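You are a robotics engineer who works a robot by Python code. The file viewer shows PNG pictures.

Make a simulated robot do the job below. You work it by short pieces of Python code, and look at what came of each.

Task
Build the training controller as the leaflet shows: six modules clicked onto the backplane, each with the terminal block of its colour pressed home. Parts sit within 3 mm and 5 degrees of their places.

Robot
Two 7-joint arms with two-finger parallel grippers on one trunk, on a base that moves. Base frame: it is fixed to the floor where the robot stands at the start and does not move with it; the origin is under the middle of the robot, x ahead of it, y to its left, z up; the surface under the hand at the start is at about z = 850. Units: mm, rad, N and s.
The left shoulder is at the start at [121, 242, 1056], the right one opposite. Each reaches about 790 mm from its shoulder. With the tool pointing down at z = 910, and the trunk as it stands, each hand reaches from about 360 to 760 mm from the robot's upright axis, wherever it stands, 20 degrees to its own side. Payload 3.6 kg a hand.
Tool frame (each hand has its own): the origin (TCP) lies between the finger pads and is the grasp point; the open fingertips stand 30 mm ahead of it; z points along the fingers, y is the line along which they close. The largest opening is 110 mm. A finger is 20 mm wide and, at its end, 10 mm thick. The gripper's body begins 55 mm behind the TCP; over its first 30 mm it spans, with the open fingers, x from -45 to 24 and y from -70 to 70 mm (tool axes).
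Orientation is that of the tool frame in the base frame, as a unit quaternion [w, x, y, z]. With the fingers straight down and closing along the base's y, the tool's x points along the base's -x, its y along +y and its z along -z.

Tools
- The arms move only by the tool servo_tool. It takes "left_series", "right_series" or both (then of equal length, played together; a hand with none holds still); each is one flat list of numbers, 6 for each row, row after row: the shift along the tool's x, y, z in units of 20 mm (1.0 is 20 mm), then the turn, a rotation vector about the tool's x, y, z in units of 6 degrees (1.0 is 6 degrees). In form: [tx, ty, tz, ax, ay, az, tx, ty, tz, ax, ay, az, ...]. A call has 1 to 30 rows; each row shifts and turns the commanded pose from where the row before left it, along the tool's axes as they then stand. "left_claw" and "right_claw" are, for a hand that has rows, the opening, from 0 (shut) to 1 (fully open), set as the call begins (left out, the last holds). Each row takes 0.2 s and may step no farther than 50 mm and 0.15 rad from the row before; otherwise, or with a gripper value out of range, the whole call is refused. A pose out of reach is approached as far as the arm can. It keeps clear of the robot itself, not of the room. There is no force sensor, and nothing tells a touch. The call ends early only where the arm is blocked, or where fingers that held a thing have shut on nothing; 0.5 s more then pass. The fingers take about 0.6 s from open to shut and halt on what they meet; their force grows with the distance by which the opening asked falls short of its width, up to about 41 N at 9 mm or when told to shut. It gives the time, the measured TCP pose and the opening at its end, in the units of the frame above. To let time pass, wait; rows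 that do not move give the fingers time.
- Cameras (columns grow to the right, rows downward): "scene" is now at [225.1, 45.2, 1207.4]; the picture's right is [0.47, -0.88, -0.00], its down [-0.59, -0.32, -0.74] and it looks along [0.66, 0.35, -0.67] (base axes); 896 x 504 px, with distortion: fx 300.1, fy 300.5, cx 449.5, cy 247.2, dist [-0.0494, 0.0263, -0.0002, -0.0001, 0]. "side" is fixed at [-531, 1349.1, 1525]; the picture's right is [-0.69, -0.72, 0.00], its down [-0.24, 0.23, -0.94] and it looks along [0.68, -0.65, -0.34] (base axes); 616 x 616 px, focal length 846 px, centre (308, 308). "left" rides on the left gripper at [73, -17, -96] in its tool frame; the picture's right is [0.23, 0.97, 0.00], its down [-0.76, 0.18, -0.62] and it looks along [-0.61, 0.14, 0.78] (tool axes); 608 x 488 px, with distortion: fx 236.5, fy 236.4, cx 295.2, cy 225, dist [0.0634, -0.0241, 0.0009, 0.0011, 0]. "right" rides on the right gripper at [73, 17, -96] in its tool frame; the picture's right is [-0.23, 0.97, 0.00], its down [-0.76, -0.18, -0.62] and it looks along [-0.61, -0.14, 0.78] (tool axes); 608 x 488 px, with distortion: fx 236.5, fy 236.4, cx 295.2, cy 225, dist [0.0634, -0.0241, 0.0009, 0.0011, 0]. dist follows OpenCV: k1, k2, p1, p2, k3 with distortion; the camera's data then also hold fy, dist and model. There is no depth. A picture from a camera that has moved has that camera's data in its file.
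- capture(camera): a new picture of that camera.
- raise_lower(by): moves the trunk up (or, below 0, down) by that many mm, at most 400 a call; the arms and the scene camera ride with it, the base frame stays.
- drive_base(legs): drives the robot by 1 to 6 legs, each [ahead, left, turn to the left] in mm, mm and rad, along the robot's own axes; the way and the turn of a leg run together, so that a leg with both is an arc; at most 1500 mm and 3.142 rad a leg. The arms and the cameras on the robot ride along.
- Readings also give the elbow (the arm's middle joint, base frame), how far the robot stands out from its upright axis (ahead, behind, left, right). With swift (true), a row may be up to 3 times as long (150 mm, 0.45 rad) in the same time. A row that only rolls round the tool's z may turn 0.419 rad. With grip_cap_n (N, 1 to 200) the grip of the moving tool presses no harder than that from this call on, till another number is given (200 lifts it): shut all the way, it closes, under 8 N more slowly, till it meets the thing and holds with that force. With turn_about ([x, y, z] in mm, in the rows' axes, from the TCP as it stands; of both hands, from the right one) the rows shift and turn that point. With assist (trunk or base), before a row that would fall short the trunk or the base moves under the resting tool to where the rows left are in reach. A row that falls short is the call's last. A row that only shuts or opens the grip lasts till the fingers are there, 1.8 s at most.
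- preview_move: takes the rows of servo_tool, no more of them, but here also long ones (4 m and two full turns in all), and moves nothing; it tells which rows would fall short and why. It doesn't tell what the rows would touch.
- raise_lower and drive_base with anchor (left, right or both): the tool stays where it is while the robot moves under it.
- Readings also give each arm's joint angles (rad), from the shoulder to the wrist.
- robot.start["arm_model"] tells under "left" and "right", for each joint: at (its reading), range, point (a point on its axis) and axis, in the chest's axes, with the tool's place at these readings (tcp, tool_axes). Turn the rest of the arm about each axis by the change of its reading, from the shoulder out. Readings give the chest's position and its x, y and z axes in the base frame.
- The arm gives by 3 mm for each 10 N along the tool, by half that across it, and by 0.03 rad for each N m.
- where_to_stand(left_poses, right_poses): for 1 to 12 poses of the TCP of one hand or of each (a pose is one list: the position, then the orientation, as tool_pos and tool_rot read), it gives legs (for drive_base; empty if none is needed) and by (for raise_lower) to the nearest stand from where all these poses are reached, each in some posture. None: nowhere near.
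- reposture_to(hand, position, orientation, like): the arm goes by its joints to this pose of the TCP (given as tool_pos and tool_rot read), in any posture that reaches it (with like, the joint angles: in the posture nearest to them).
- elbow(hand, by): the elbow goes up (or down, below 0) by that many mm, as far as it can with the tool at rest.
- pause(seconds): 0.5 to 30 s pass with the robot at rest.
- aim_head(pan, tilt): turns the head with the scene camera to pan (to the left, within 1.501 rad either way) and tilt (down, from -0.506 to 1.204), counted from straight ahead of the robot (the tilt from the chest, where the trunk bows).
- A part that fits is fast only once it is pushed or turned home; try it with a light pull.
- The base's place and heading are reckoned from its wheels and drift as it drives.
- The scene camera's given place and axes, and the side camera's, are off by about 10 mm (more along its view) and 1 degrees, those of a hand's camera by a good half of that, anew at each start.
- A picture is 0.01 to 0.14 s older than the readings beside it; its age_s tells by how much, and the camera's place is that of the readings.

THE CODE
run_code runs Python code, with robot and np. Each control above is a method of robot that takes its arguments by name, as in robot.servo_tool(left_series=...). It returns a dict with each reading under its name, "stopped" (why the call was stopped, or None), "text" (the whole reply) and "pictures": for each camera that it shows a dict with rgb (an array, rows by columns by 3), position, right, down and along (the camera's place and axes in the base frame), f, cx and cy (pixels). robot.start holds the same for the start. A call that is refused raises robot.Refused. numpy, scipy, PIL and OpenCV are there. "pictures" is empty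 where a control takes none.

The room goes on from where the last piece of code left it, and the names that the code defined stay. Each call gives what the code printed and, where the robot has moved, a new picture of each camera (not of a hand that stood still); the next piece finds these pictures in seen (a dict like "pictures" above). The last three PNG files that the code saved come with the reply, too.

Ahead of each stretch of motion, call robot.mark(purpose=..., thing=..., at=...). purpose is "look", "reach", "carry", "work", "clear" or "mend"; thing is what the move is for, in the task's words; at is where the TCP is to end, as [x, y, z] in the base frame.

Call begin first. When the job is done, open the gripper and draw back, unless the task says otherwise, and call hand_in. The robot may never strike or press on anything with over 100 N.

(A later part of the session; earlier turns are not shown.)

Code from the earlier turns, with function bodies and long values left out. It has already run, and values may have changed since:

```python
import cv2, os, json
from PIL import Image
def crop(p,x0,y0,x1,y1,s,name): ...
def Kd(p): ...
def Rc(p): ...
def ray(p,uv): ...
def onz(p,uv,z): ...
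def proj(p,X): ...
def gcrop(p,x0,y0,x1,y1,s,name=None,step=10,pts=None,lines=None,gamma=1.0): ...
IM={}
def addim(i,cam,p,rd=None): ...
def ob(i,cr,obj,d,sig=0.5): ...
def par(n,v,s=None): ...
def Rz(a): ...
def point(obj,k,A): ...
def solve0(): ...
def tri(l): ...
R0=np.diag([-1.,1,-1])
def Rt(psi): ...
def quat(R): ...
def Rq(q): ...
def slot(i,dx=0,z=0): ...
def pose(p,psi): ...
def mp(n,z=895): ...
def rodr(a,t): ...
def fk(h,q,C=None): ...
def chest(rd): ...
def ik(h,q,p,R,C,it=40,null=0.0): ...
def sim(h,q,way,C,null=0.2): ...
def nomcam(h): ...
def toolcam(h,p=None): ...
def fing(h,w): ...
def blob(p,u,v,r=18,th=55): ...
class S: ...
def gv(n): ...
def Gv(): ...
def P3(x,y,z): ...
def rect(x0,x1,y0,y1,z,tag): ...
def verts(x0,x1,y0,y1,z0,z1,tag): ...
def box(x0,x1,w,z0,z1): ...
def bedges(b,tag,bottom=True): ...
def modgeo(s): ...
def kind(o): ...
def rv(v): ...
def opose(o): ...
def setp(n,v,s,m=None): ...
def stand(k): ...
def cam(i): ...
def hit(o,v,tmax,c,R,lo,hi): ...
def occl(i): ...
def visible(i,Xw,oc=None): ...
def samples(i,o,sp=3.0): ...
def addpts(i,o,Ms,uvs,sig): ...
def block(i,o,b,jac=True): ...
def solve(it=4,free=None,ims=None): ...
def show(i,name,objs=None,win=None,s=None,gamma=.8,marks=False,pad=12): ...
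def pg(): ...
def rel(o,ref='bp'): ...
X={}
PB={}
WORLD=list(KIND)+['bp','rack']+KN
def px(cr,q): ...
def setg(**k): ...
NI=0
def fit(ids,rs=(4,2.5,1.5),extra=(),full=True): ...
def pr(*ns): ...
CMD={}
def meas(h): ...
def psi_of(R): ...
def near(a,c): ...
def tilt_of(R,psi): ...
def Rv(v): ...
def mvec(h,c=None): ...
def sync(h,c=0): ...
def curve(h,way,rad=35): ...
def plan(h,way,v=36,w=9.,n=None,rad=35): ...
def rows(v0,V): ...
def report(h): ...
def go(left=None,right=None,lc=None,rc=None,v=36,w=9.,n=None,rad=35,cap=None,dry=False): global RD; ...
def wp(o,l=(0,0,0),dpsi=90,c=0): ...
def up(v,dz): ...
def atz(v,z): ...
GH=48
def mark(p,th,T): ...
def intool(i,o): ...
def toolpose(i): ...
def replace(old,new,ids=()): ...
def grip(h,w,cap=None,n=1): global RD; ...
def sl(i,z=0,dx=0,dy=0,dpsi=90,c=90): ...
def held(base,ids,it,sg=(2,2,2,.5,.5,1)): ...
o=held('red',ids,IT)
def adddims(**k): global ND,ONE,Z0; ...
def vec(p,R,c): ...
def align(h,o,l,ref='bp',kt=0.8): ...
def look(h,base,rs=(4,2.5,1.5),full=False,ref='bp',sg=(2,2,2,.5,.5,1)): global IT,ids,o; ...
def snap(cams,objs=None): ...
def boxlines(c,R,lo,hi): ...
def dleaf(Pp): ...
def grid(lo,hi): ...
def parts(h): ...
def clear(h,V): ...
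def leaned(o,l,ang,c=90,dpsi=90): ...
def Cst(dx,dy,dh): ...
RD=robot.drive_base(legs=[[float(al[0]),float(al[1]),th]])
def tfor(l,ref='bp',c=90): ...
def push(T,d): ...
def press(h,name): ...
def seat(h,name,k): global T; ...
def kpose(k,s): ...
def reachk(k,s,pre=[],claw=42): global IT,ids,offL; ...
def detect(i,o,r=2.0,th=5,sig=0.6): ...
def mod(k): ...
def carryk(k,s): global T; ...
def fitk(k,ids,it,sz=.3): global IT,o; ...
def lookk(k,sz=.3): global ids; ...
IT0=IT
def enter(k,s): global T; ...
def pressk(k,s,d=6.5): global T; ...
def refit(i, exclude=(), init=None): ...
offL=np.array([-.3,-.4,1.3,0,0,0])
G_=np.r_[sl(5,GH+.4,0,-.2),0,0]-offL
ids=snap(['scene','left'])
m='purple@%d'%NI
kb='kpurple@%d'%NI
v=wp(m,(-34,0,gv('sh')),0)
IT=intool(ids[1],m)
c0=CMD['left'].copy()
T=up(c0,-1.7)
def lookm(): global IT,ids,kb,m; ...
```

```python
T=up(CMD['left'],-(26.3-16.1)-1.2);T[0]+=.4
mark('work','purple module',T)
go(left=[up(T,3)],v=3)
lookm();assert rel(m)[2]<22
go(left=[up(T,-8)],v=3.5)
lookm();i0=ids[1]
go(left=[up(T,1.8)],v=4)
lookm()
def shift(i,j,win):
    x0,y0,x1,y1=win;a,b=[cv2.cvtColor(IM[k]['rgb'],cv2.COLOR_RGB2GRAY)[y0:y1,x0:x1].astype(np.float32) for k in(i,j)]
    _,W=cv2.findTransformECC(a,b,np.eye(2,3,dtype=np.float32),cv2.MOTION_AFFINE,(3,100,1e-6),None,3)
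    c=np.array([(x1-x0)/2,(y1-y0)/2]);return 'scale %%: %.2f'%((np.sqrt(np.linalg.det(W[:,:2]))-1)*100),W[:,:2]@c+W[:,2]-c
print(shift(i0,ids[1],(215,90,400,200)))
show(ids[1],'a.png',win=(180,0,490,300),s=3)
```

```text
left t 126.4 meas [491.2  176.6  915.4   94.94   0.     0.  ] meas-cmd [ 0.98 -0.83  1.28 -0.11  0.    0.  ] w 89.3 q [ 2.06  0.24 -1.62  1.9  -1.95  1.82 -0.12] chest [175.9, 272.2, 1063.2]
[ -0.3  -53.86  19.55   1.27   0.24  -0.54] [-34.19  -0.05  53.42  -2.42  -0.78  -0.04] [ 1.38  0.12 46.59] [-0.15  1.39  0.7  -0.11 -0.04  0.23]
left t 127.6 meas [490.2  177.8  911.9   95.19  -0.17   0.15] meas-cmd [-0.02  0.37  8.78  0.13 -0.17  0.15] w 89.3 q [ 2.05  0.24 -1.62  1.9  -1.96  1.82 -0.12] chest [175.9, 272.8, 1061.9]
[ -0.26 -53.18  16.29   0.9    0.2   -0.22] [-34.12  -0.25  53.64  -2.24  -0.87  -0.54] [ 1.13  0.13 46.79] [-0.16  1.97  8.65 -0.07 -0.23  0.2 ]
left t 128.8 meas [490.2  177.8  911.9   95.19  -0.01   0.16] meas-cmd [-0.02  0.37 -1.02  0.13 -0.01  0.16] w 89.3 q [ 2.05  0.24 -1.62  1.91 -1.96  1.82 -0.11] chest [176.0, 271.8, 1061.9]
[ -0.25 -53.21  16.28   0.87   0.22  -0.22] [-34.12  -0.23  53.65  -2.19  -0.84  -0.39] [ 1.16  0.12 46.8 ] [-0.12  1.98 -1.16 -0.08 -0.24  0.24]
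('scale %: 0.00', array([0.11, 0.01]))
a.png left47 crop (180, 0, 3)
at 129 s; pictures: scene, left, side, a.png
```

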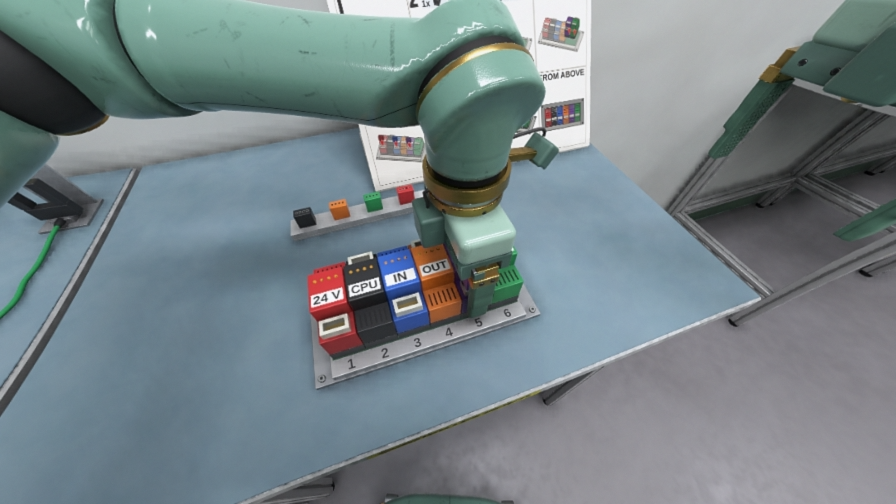

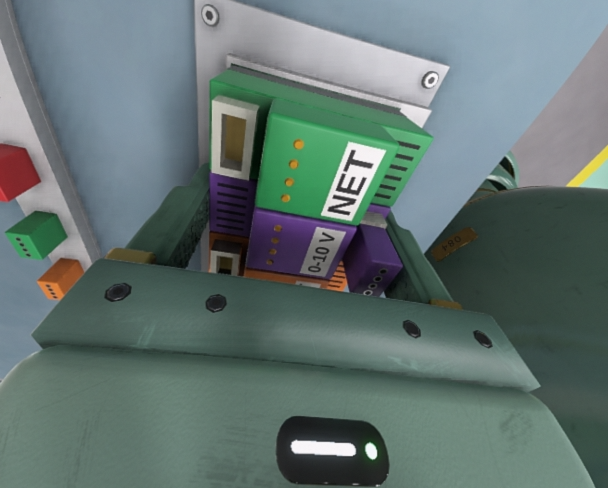

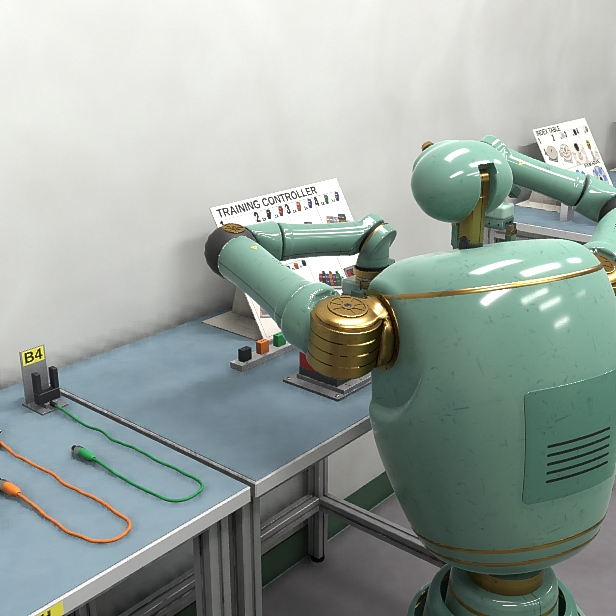

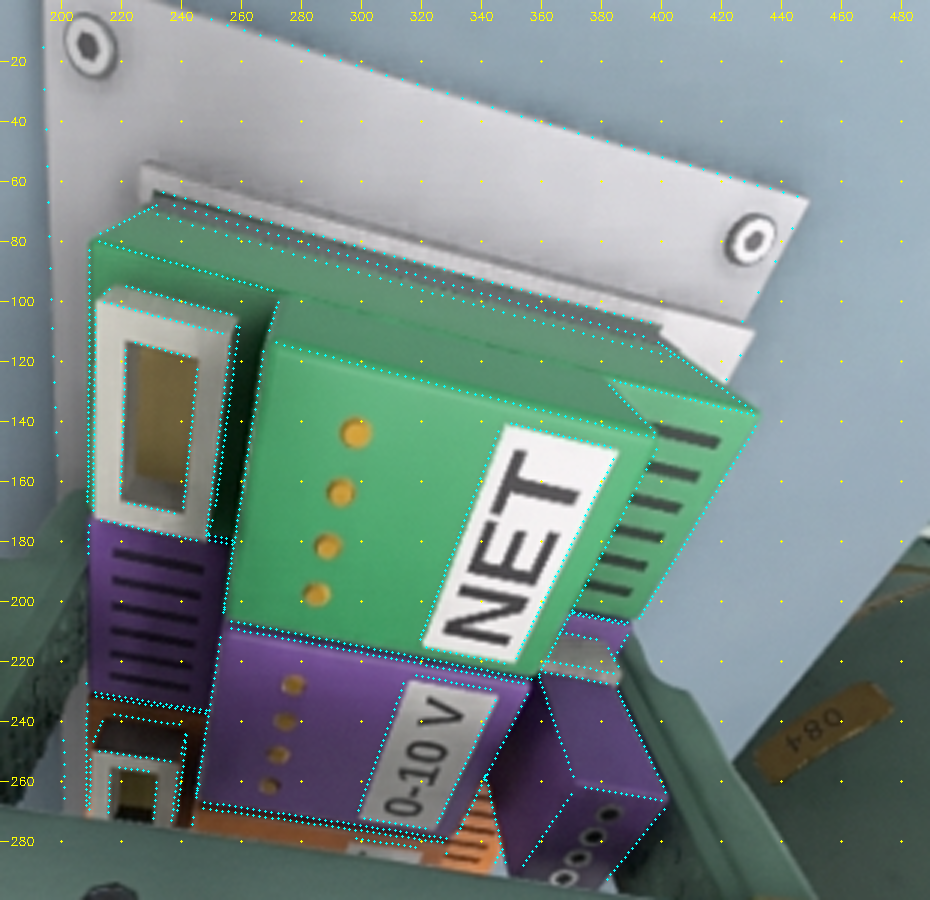

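```python
go(left=[up(T,2.7)],v=4)
lookm();print(shift(i0,ids[1],(215,90,400,200)))
```

```text
left t 129.2 meas [490.2  177.8  911.9   95.19  -0.17   0.15] meas-cmd [-0.02  0.37 -1.92  0.13 -0.17  0.15] w 89.3 q [ 2.05  0.24 -1.62  1.91 -1.96  1.82 -0.11] chest [176.1, 271.8, 1062.0]
[ -0.25 -53.21  16.27   0.87   0.21  -0.21] [-34.12  -0.26  53.72  -2.14  -0.71  -0.41] [ 1.15  0.12 46.81] [-0.13  1.97 -2.06 -0.08 -0.23  0.23]
('scale %: 0.00', array([0.08, 0.02]))
at 129 s; pictures: scene, side
```

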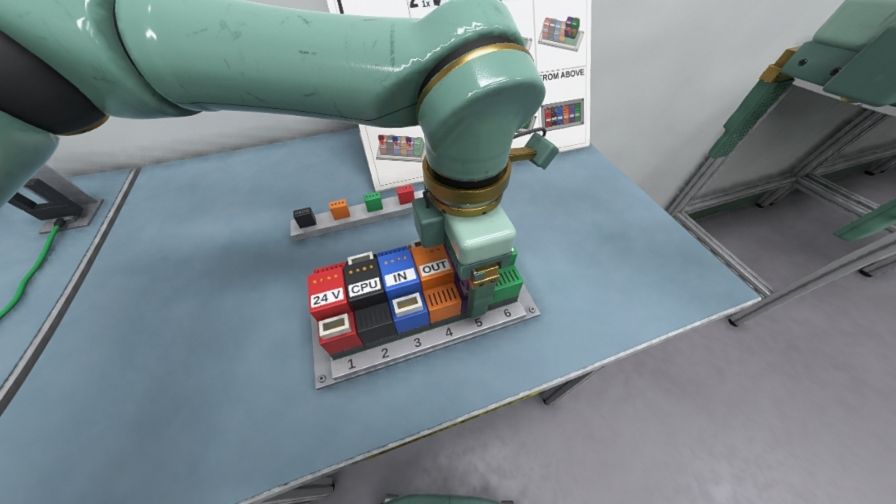

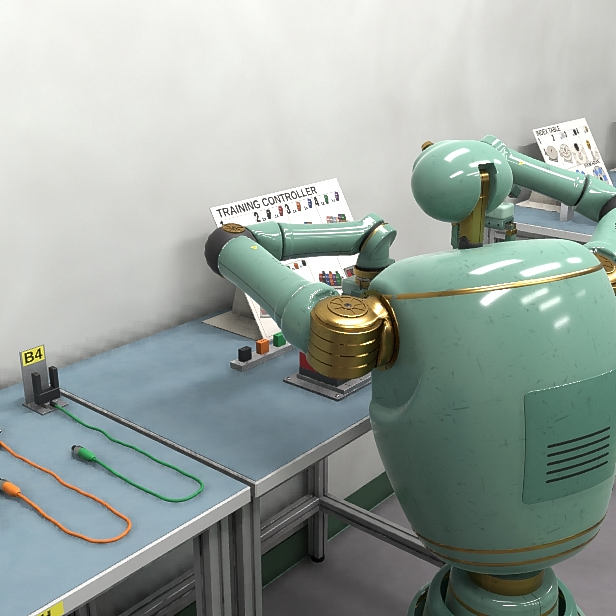

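```python
mark('clear','purple module',up(T,85))
grip('left',110)
c0=CMD['left'].copy()
go(left=[np.r_[c0[:2],985,c0[3]],np.r_[c0[:2]+[25,-8],1005,c0[3]-12]],v=26,rad=15)
ids=snap(['scene','left'])
v=wp('bp',(-.1,-54.15,16.1),0);m0=np.r_[v[:2],16.1,0,0,v[3]];setp('purple@s',m0,[.6,.6,.4,.4,.3,.3]);replace(m,'purple@s',ids)
fit(ids,extra=['purple@s'])
for w in WORLD[:6]: print(w,rel(w))
offL=toolpose(ids[1])-CMD['left'];print(offL)
offL=np.array([-.05,.04,.13,.04,-.13,0])
reachk('kblue',-1)
```

```text
left t 129.9 meas [490.7  177.1  914.4   95.03  -0.15  -0.17] meas-cmd [ 0.48 -0.33  0.58 -0.03 -0.15 -0.17] w 109.5 q [ 2.06  0.24 -1.62  1.91 -1.96  1.82 -0.11] chest [175.9, 271.5, 1062.1]
left t 131.4 meas [ 513.4   170.3  1006.5    83.11   -0.31    0.18] meas-cmd [-1.82  0.87  1.5   0.05 -0.31  0.18] w 109.5 q [ 2.25  0.23 -1.57  1.72 -1.81  1.94 -0.54] chest [175.8, 271.6, 1062.1]
med 0.2559896992220266
red@9 [-0.42 90.18 15.98 -0.1   0.47  0.21]
blue@19 [-0.29 17.97 16.08 -0.19  0.33  0.  ]
purple@s [ -0.12 -53.62  15.97   0.27   0.13  -0.15]
black@14 [-0.7  53.58 16.41 -0.05  0.47  0.52]
orange@26 [ -0.13 -17.92  16.05   0.     0.13   0.23]
green@s [ -0.27 -89.87  16.03   0.1    0.3   -0.38]
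[-0.95  2.07  0.21  0.1  -0.34  0.23]
{'cam': np.float64(174.0), 'body': np.float64(70.2), 'back': np.float64(54.3), 'fing': np.float64(45.7), 'wrist': np.float64(80.8)}
left t 134.6 meas [662.1  122.2  900.     5.39   0.12  -0.11] meas-cmd [-1.23  0.58  0.54  0.35 -0.01 -0.11] w 42.1 q [ 2.07  0.01 -1.85  1.04 -1.78  1.74 -2.32] chest [175.9, 271.4, 1062.1]
[-3.03 -0.53 36.56] [-0.64  0.44 -0.81  0.29  0.01 -0.02] [-0.64 -0.68 -0.84  0.01  0.08 -0.1 ]
a.png left50 crop (130, 110, 4)
at 135 s; pictures: scene, left, side, a.png
```

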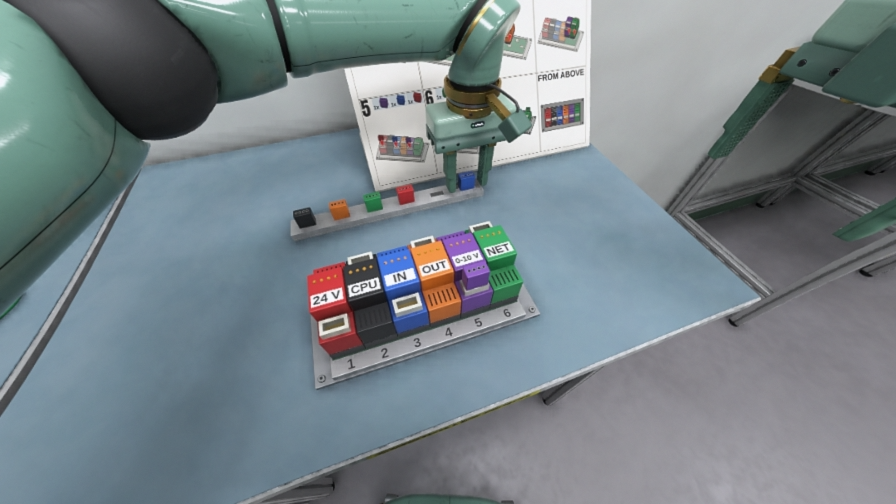

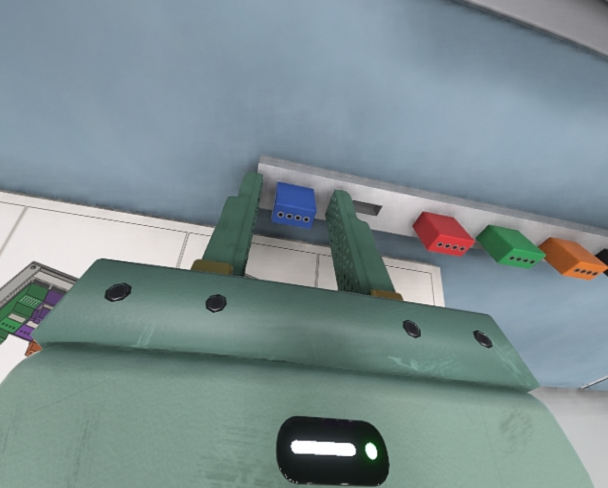

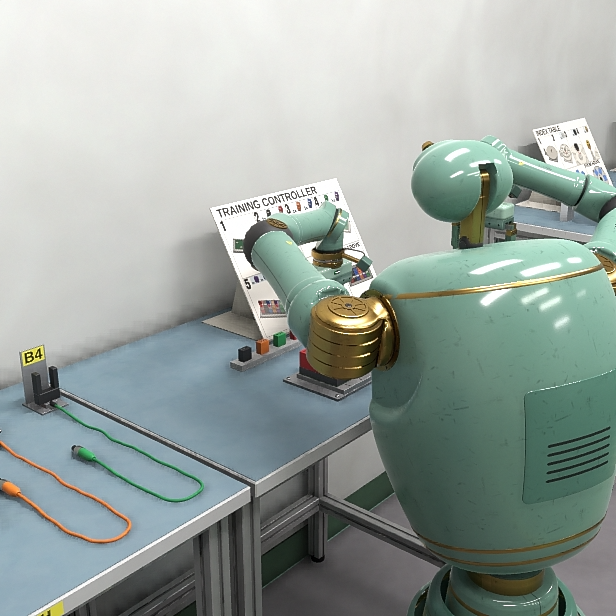

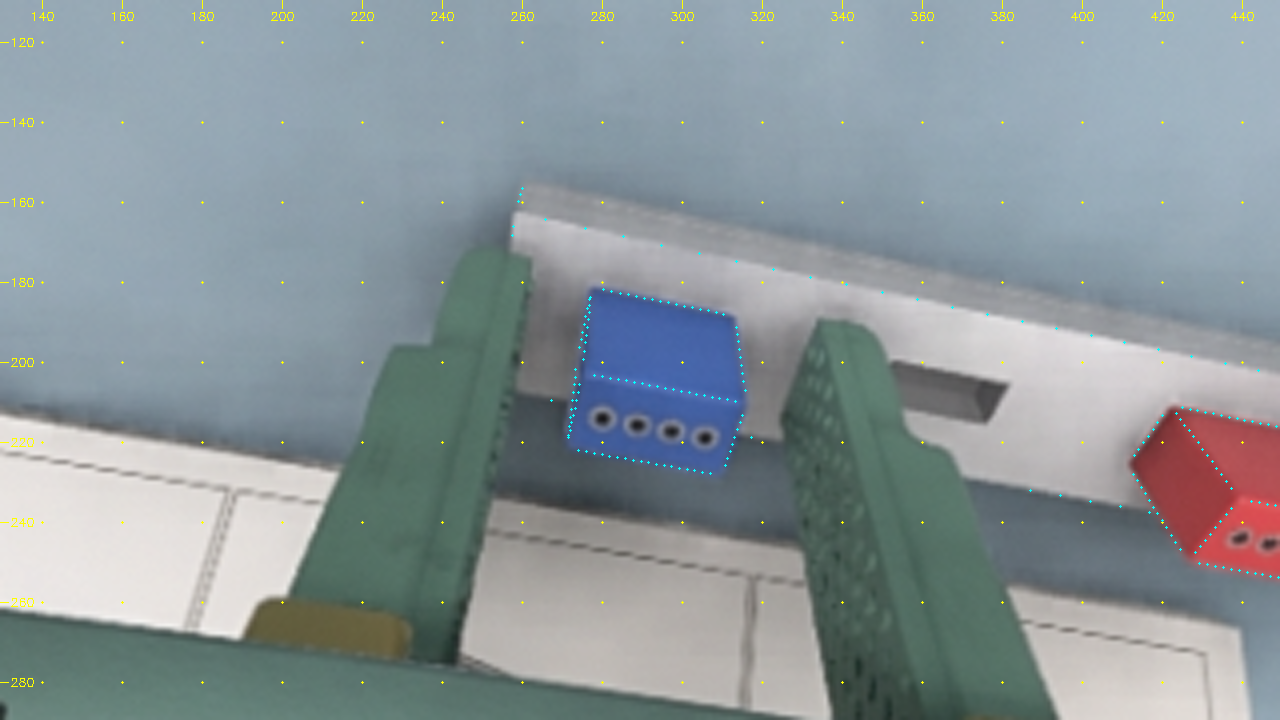

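```python
def fitk(k,ids,it,sz=.3):
    global o,IT
    o=held(k,ids,it,(2,2,2,.4,.5,.5));refit(ids[1],[o])
    o=held(k,ids,it,(1.,.5,sz,.2,.4,.3));fit(ids,rs=(2,1.5,1.3),extra=[o],full=False);IT=intool(ids[1],o)
    print(' ',o,'rel',rel(o,mod(k)),'intool',IT[0],'tool-cmd',toolpose(ids[1])-CMD['left'],'e',X['e_'+ids[1]][:3])
def carryk(k,s):
    global T,IT0,FREE
    IT[0][1]=.25;m=mod(k);IT0=(IT[0].copy(),R0.copy())
    T=tfor((s*gv('sx'),0,gv('sh')+16),m,0)-np.array([.5,.3,0,.25,0,0]);c0=CMD['left'].copy()
    W=[up(c0,42),c0+[-20,0,105,0,0,0],up(T,36),T]
    go(left=W,dry=True,rad=15)
    grip('left',0);assert 19<RD['left_grip_width']<26
    mark('carry',k[1:]+' terminal block',up(T,-16))
    go(left=W,v=22,rad=15)
    lookk(k);IT0=IT;FREE=toolpose(ids[1])-CMD['left'];show(ids[1],'a.png',win=(210,110,390,270),s=5)
def ok_hover(k,s):
    r=rel(o,mod(k));assert abs(r[0]-s*34)<3 and abs(r[1])<3 and (ids[1],o) in PB
carryk('kblue',-1);ok_hover('kblue',-1)
enter('kblue',-1);show(ids[1],'b.png',win=(210,110,390,270),s=5)
```

```text
12 rows every row is in reach
left t 135.5 meas [662.2  122.   900.5    5.16   0.12  -0.11] meas-cmd [-1.13  0.38  1.04  0.12 -0.01 -0.11] w 22.8 q [ 2.07  0.   -1.85  1.03 -1.78  1.75 -2.32] chest [176.0, 271.5, 1062.0]
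left t 139.8 meas [446.   245.6  972.5    4.81  -0.48   0.44] meas-cmd [-0.83  0.15  1.37  0.17 -0.4   0.15] w 22.8 q [ 2.26  0.41 -1.57  2.18 -1.73  1.8  -1.58] chest [178.4, 272.6, 1059.1]
  kblue@51 rel [-35.97  -0.21  69.38  -0.25   0.53  -0.31] intool [-2.05  0.2  36.58] tool-cmd [-0.51  0.32 -0.05  0.05 -0.41  0.  ] e [-1.25  0.41  0.14]
a.png left51 crop (210, 110, 5)
left t 141.2 meas [446.5  245.1  960.2    4.93  -0.11  -0.12] meas-cmd [-2.   -0.53  1.51 -0.02 -0.24 -0.06] w 22.8 q [ 2.25  0.41 -1.59  2.19 -1.76  1.78 -1.56] chest [178.1, 272.4, 1059.1]
  kblue@52 rel [-33.68   0.22  57.14   0.14   0.29  -0.21] intool [-2.04  0.21 36.6 ] tool-cmd [-0.29  0.42  0.13 -0.24 -0.18 -0.14] e [-0.41  0.44 -0.21]
b.png left52 crop (210, 110, 5)
at 141 s; pictures: scene, left, side, a.png, b.png
```

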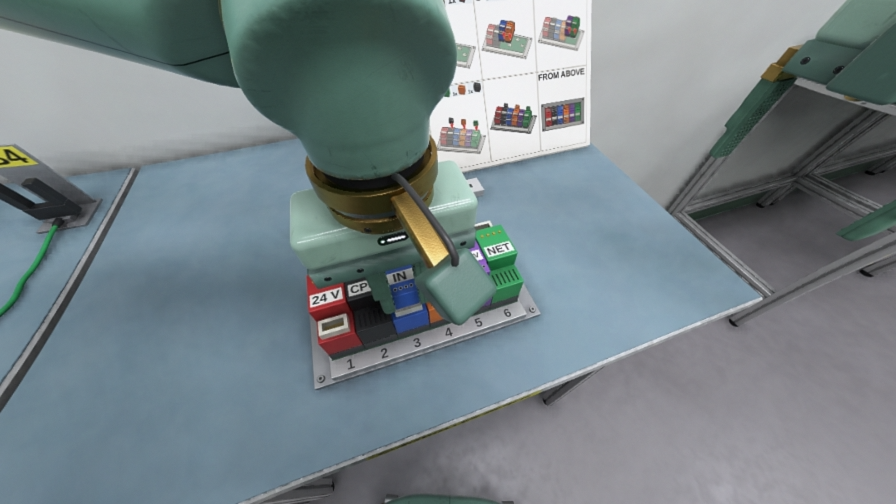

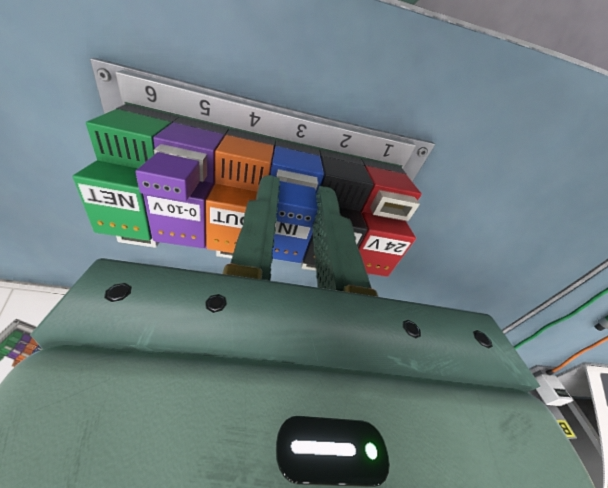

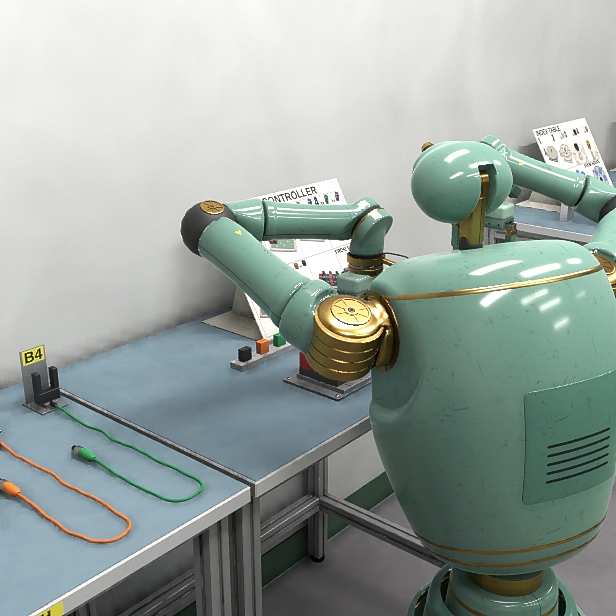

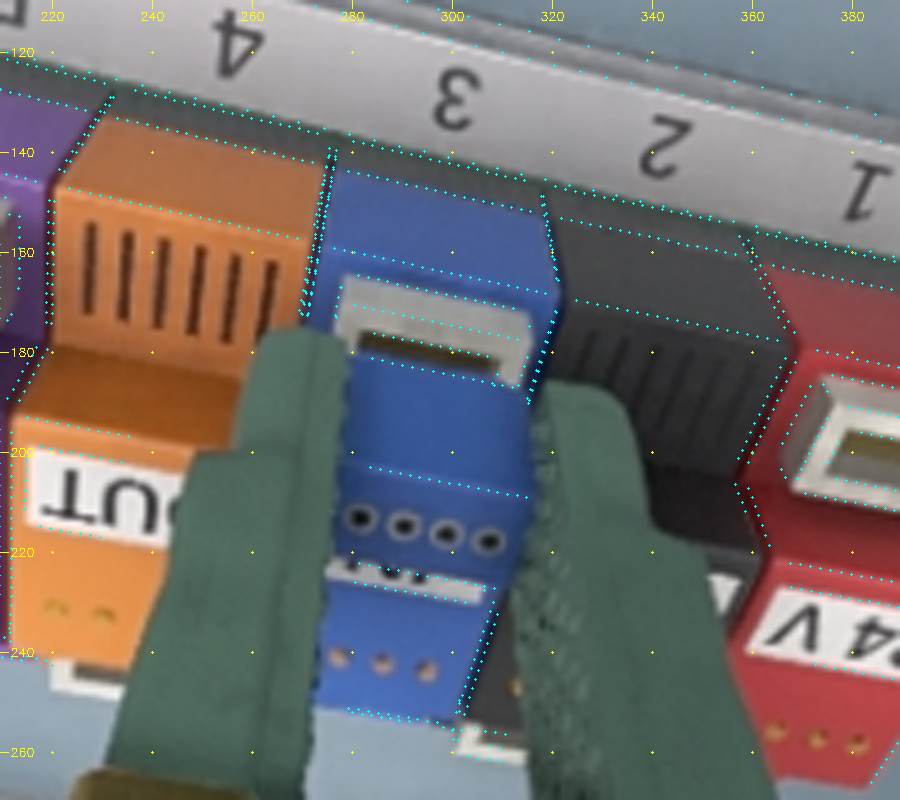

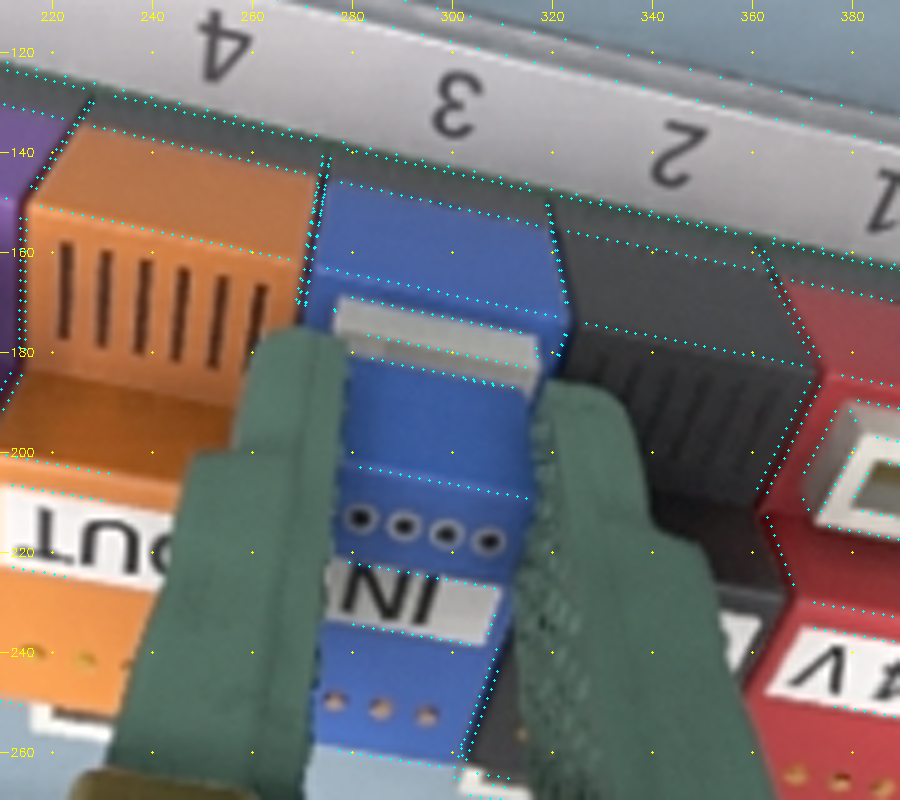

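```python
def pressk(k,s,d=4.5,corr=True):
    global T,i0,z0
    r=rel(o,mod(k))
    if corr: T[:3]+=opose('bp')[1]@np.clip([.6*(s*gv('sx')-r[0]),-.6*r[1],0],-.5,.5)
    mark('work',k[1:]+' terminal block',T)
    go(left=[up(T,-d)],v=2.6)
    lookk(k);i0=ids[1];z0=toolpose(i0)[2]
    return rel(o,mod(k))[2]-gv('sh')
def pullk(k,p=1.3):
    go(left=[atz(T,z0-FREE[2]+p)],v=2.6)
    lookk(k);print('rise of hand',toolpose(ids[1])[2]-z0,shift(i0,ids[1],(150,80,255,200)),shift(i0,ids[1],(345,110,450,230)))
    Image.fromarray(np.hstack([gcrop(IM[i],220,110,380,280,4,step=20) for i in(i0,ids[1])])).save('c.png')
gap=pressk('kblue',-1);print(gap)
if gap<.9: pullk('kblue')
```

```text
left t 142.3 meas [447.2  244.8  956.2    4.93   0.01  -0.23] meas-cmd [-1.13 -0.69  5.51 -0.02 -0.12 -0.17] w 22.8 q [ 2.24  0.4  -1.6   2.2  -1.77  1.77 -1.55] chest [176.4, 272.3, 1060.8]
  kblue@53 rel [-34.19   0.29  53.78   0.18   0.42  -0.32] intool [-1.86  0.22 36.37] tool-cmd [-0.57  0.59  4.54 -0.25 -0.18 -0.27] e [-0.36  0.58 -1.46]
0.3187372657892311
left t 143.2 meas [447.3  244.8  956.3    4.93   0.    -0.11] meas-cmd [-1.03 -0.69 -0.28 -0.02 -0.12 -0.05] w 22.8 q [ 2.24  0.4  -1.59  2.2  -1.76  1.77 -1.55] chest [176.7, 272.5, 1060.0]
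  kblue@54 rel [-34.13   0.29  53.78   0.2    0.55  -0.35] intool [-1.87  0.21 36.38] tool-cmd [-0.43  0.6  -1.33 -0.3  -0.17 -0.13] e [-0.31 -0.08  0.52]
rise of hand 0.018459421851162006 ('scale %: -0.14', array([-0.06,  0.06])) ('scale %: -0.18', array([-0.14, -0.1 ]))
at 143 s; pictures: scene, left, side, c.png
```

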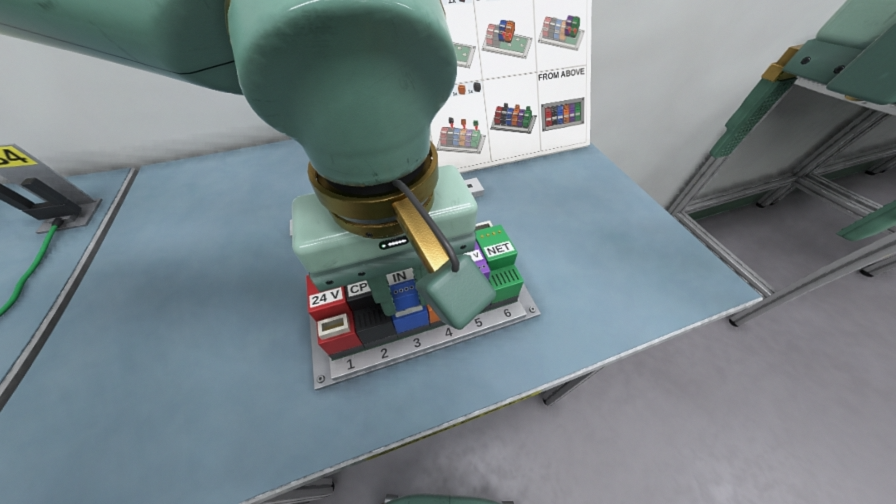

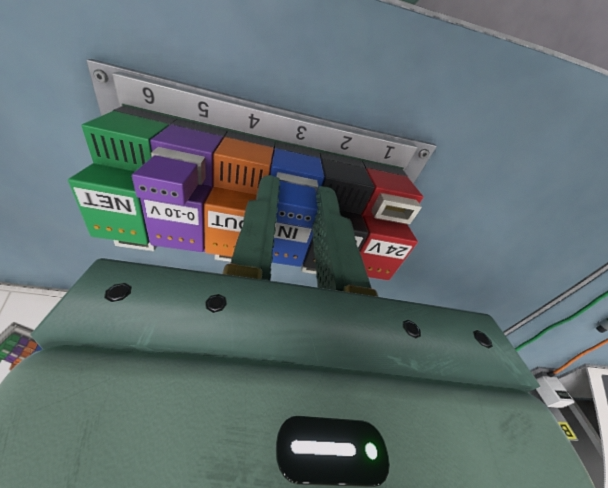

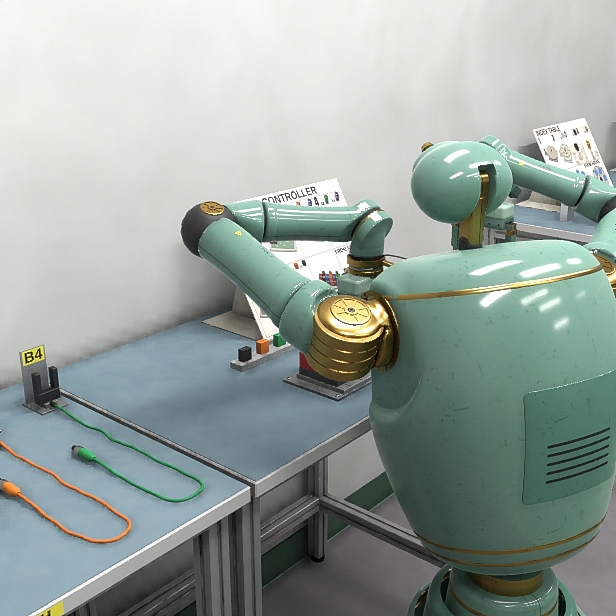

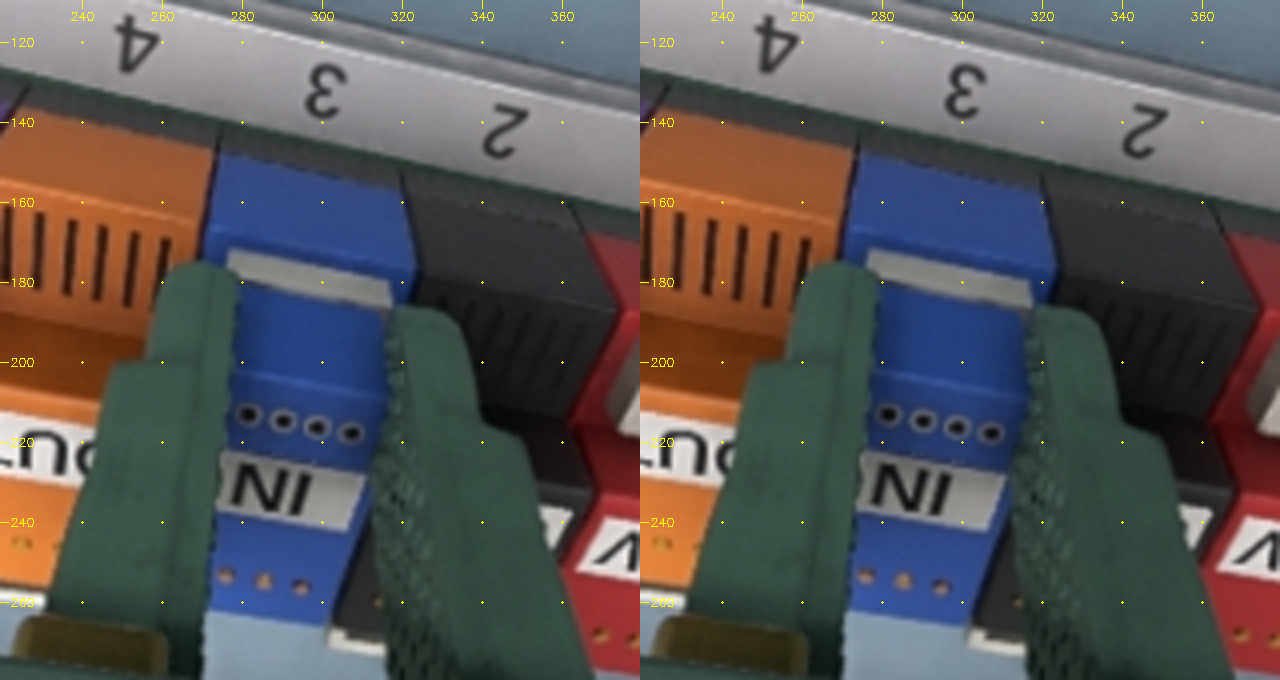

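```python
pullk('kblue',1.9)
```

```text
left t 143.5 meas [447.3  244.8  956.3    4.93   0.    -0.11] meas-cmd [-1.03 -0.69 -0.88 -0.02 -0.12 -0.05] w 22.8 q [ 2.24  0.4  -1.59  2.2  -1.76  1.77 -1.55] chest [176.7, 272.5, 1060.1]
  kblue@55 rel [-34.11   0.26  53.79   0.19   0.54  -0.34] intool [-1.88  0.18 36.38] tool-cmd [-0.42  0.61 -1.92 -0.3  -0.18 -0.13] e [-0.38 -0.06  0.44]
rise of hand 0.03343215227516794 ('scale %: -0.15', array([-0.04,  0.05])) ('scale %: -0.17', array([-0.12, -0.1 ]))
at 144 s; pictures: scene, side, c.png
```

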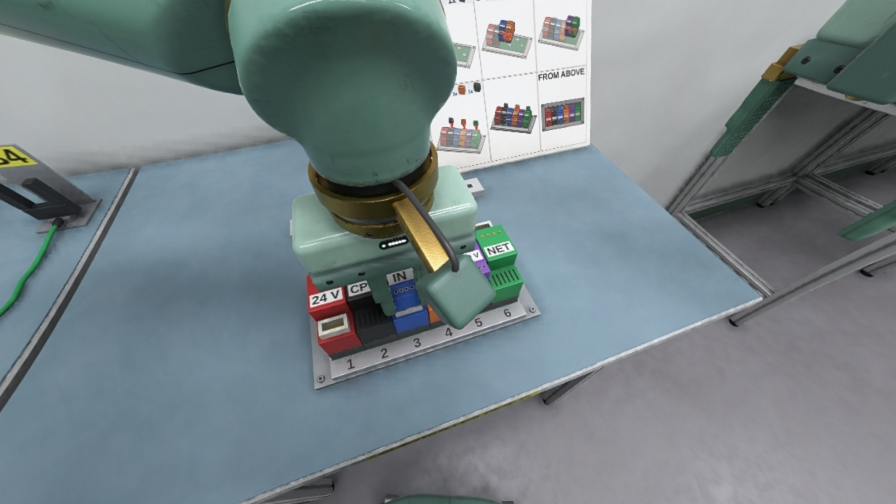

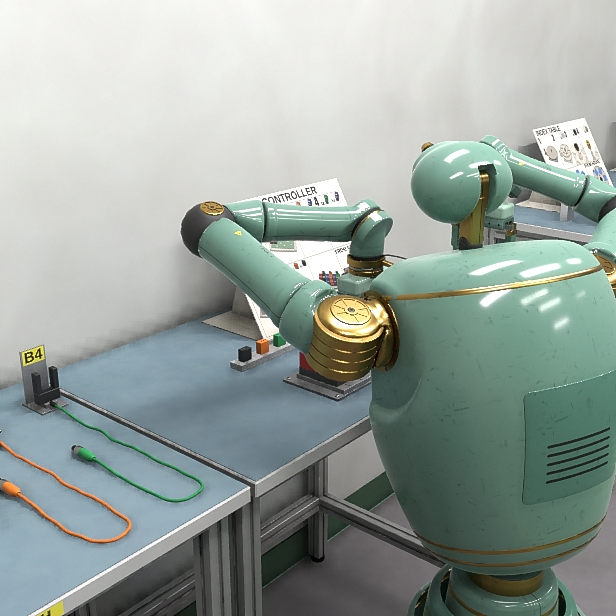

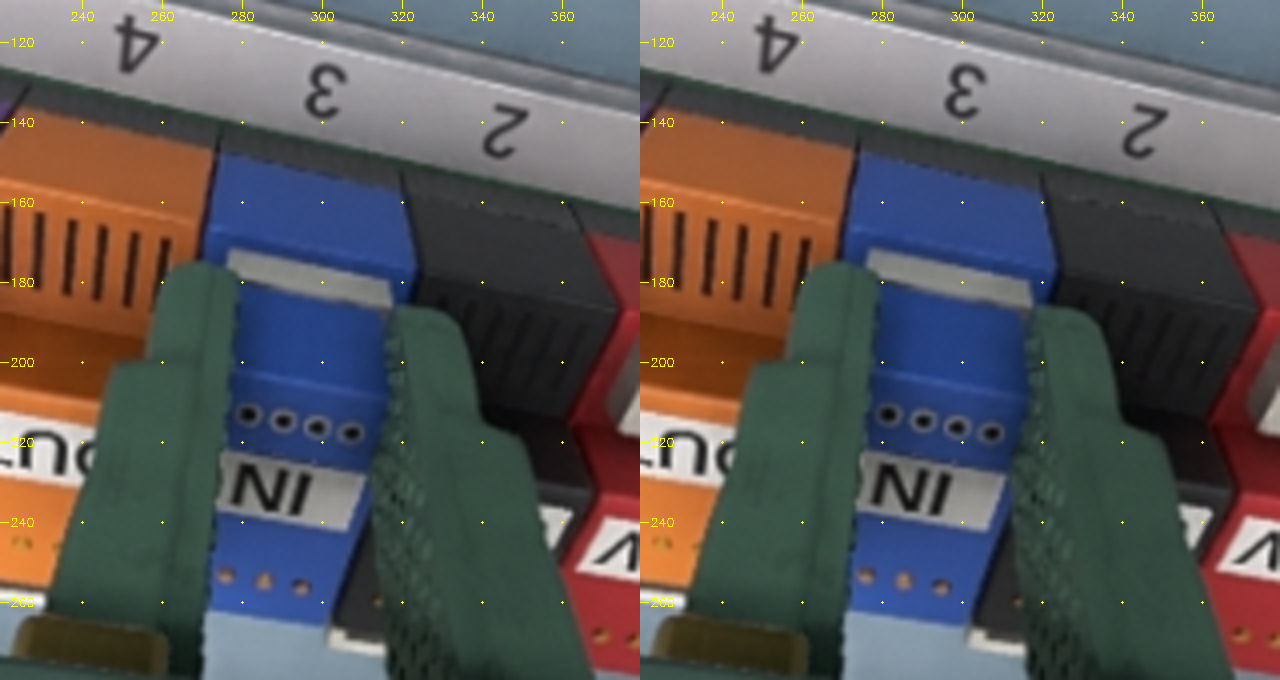

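```python
def release(k):
    global offL
    mark('clear',k[1:]+' terminal block',up(T,55))
    a=mvec('left')[2];grip('left',42);print('sprang up by',mvec('left')[2]-a)
    offL=np.array([-.3,.3,-.2,.15,0,0])
    return [up(CMD['left'],62)]
reachk('kred',-1,release('kblue'))
```

```text
left t 144.3 meas [447.8  244.7  957.6    4.93   0.     0.  ] meas-cmd [-0.53 -0.79  0.42 -0.02 -0.13  0.06] w 41.8 q [ 2.24  0.41 -1.59  2.19 -1.76  1.78 -1.56] chest [176.8, 272.5, 1060.2]
sprang up by 1.3000000000000682
{'cam': np.float64(174.0), 'body': np.float64(70.1), 'back': np.float64(54.2), 'fing': np.float64(45.4), 'wrist': np.float64(80.7)}
left t 147.9 meas [654.7  220.5  900.7    4.93   0.     0.  ] meas-cmd [-0.1  -0.41  0.88  0.01  0.    0.  ] w 41.8 q [ 2.12  0.36 -1.83  1.49 -1.84  1.72 -2.21] chest [176.8, 272.4, 1060.2]
[-2.22 -0.49 36.99] [-0.03  0.76 -0.7  -0.16  0.11  0.04] [-1.6  -0.62  0.33 -0.05  0.1   0.01]
a.png left56 crop (130, 110, 4)
at 148 s; pictures: scene, left, side, a.png
```

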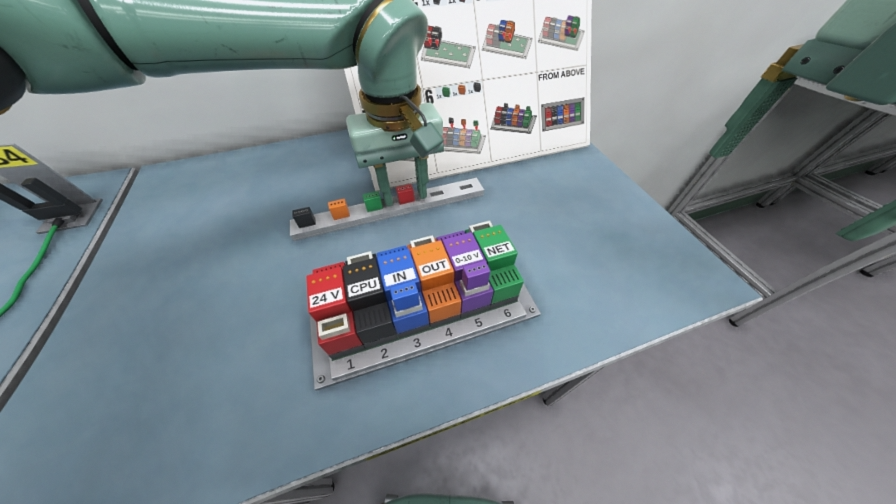

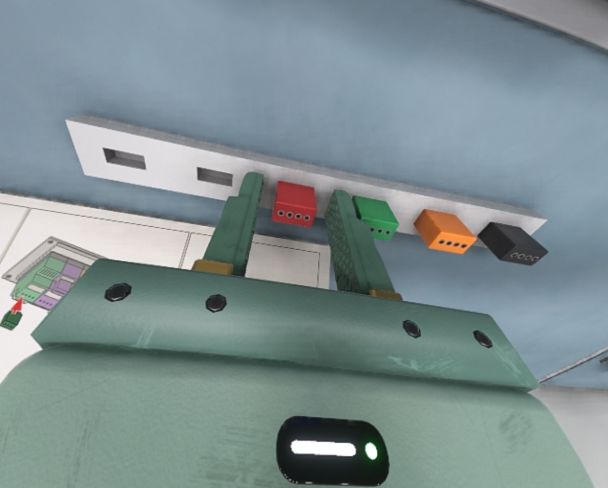

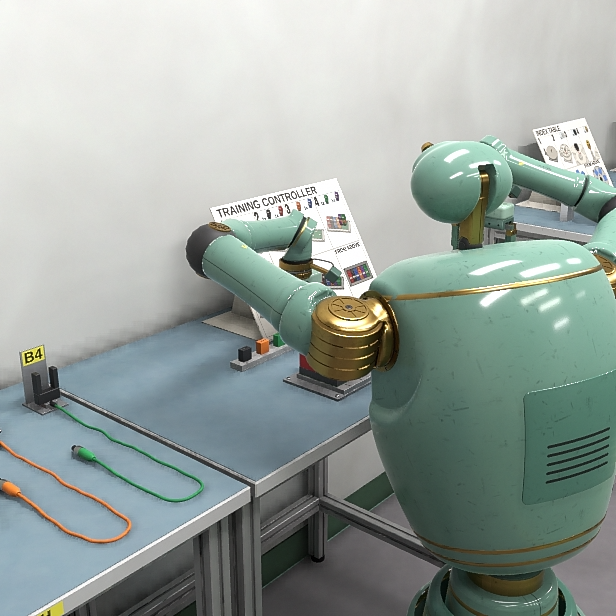

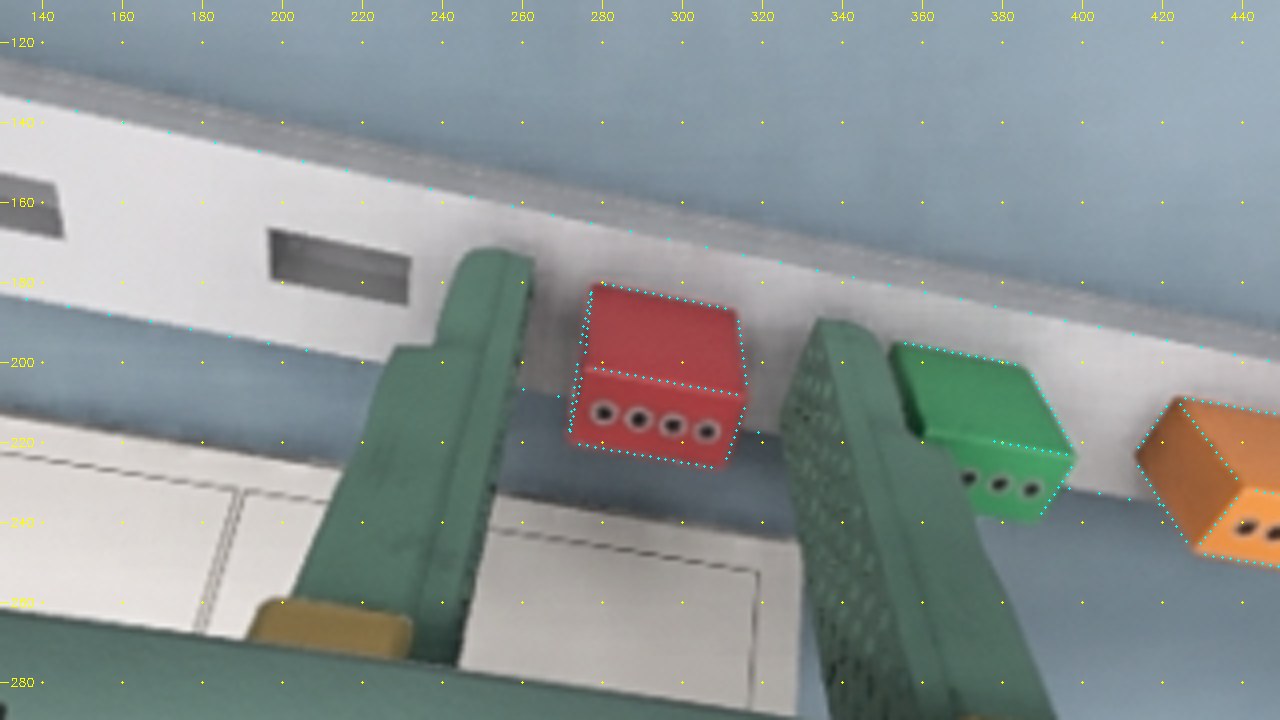

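```python
def plug(k,s,p):
    carryk(k,s);ok_hover(k,s)
    enter(k,s);r=rel(o,mod(k));assert r[2]<gv('sh')+5.2 and abs(r[0]-s*34)<1.2 and abs(r[1])<1.2
    gap=pressk(k,s);print('gap',gap);assert gap<.9
    pullk(k,p)
plug('kred',-1,1.5)
```

```text
12 rows every row is in reach
left t 148.4 meas [654.1  220.5  900.9    5.16  -0.11  -0.01] meas-cmd [-0.7  -0.41  1.08  0.23 -0.11 -0.01] w 22.6 q [ 2.12  0.36 -1.83  1.5  -1.84  1.71 -2.2 ] chest [176.7, 272.4, 1060.2]
left t 152.3 meas [439.6  316.3  970.     4.7   -0.13   0.34] meas-cmd [-1.87 -0.89 -1.53 -0.01 -0.09 -0.16] w 22.6 q [ 2.3   0.64 -1.57  2.39 -1.69  1.8  -1.61] chest [176.7, 272.5, 1060.2]
  kred@57 rel [-34.51  -1.12  68.23  -0.12   0.08  -0.6 ] intool [-2.65  0.16 36.85] tool-cmd [-0.49 -0.64 -1.36 -0.07 -0.24 -0.16] e [-0.86 -0.98  0.21]
a.png left57 crop (210, 110, 5)
left t 153.6 meas [440.6  316.5  959.2    5.27  -0.36   0.33] meas-cmd [-1.14 -1.74 -1.05 -0.04 -0.41 -0.12] w 22.6 q [ 2.28  0.65 -1.58  2.41 -1.72  1.78 -1.58] chest [176.8, 272.5, 1060.1]
  kred@58 rel [-33.79   0.6   57.94  -0.15   0.31  -0.17] intool [-2.49  0.14 36.71] tool-cmd [-0.1   0.13 -0.53 -0.23 -0.42 -0.06] e [-0.43 -0.17 -0.84]
left t 154.8 meas [441.1  316.1  955.1    5.27  -0.12   0.11] meas-cmd [-0.57 -1.77  2.85 -0.04 -0.17 -0.34] w 22.6 q [ 2.27  0.65 -1.59  2.41 -1.73  1.78 -1.57] chest [176.3, 272.6, 1060.4]
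  kred@59 rel [-34.11   0.23  53.8   -0.13  -0.02  -0.08] intool [-2.49  0.13 36.59] tool-cmd [-0.55  0.06  3.2  -0.17 -0.37 -0.4 ] e [ 0.59  0.54 -0.25]
gap 0.3404110393054225
left t 155.9 meas [439.4  318.1  957.5    5.16  -0.25   0.45] meas-cmd [-2.27  0.23 -0.81 -0.15 -0.3  -0.  ] w 22.6 q [ 2.28  0.65 -1.59  2.41 -1.72  1.78 -1.58] chest [176.8, 272.4, 1060.1]
  kred@60 rel [-33.89   0.64  55.21  -0.2    0.36  -0.18] intool [-2.45  0.15 36.55] tool-cmd [-0.07  0.56 -1.47 -0.25 -0.49  0.  ] e [ 0.32  0.66 -1.01]
rise of hand 1.3881030553536675 ('scale %: -1.34', array([ 0.02, -0.96])) ('scale %: 11.71', array([-1.24,  2.49]))
at 156 s; pictures: scene, left, side, a.png, c.png
```

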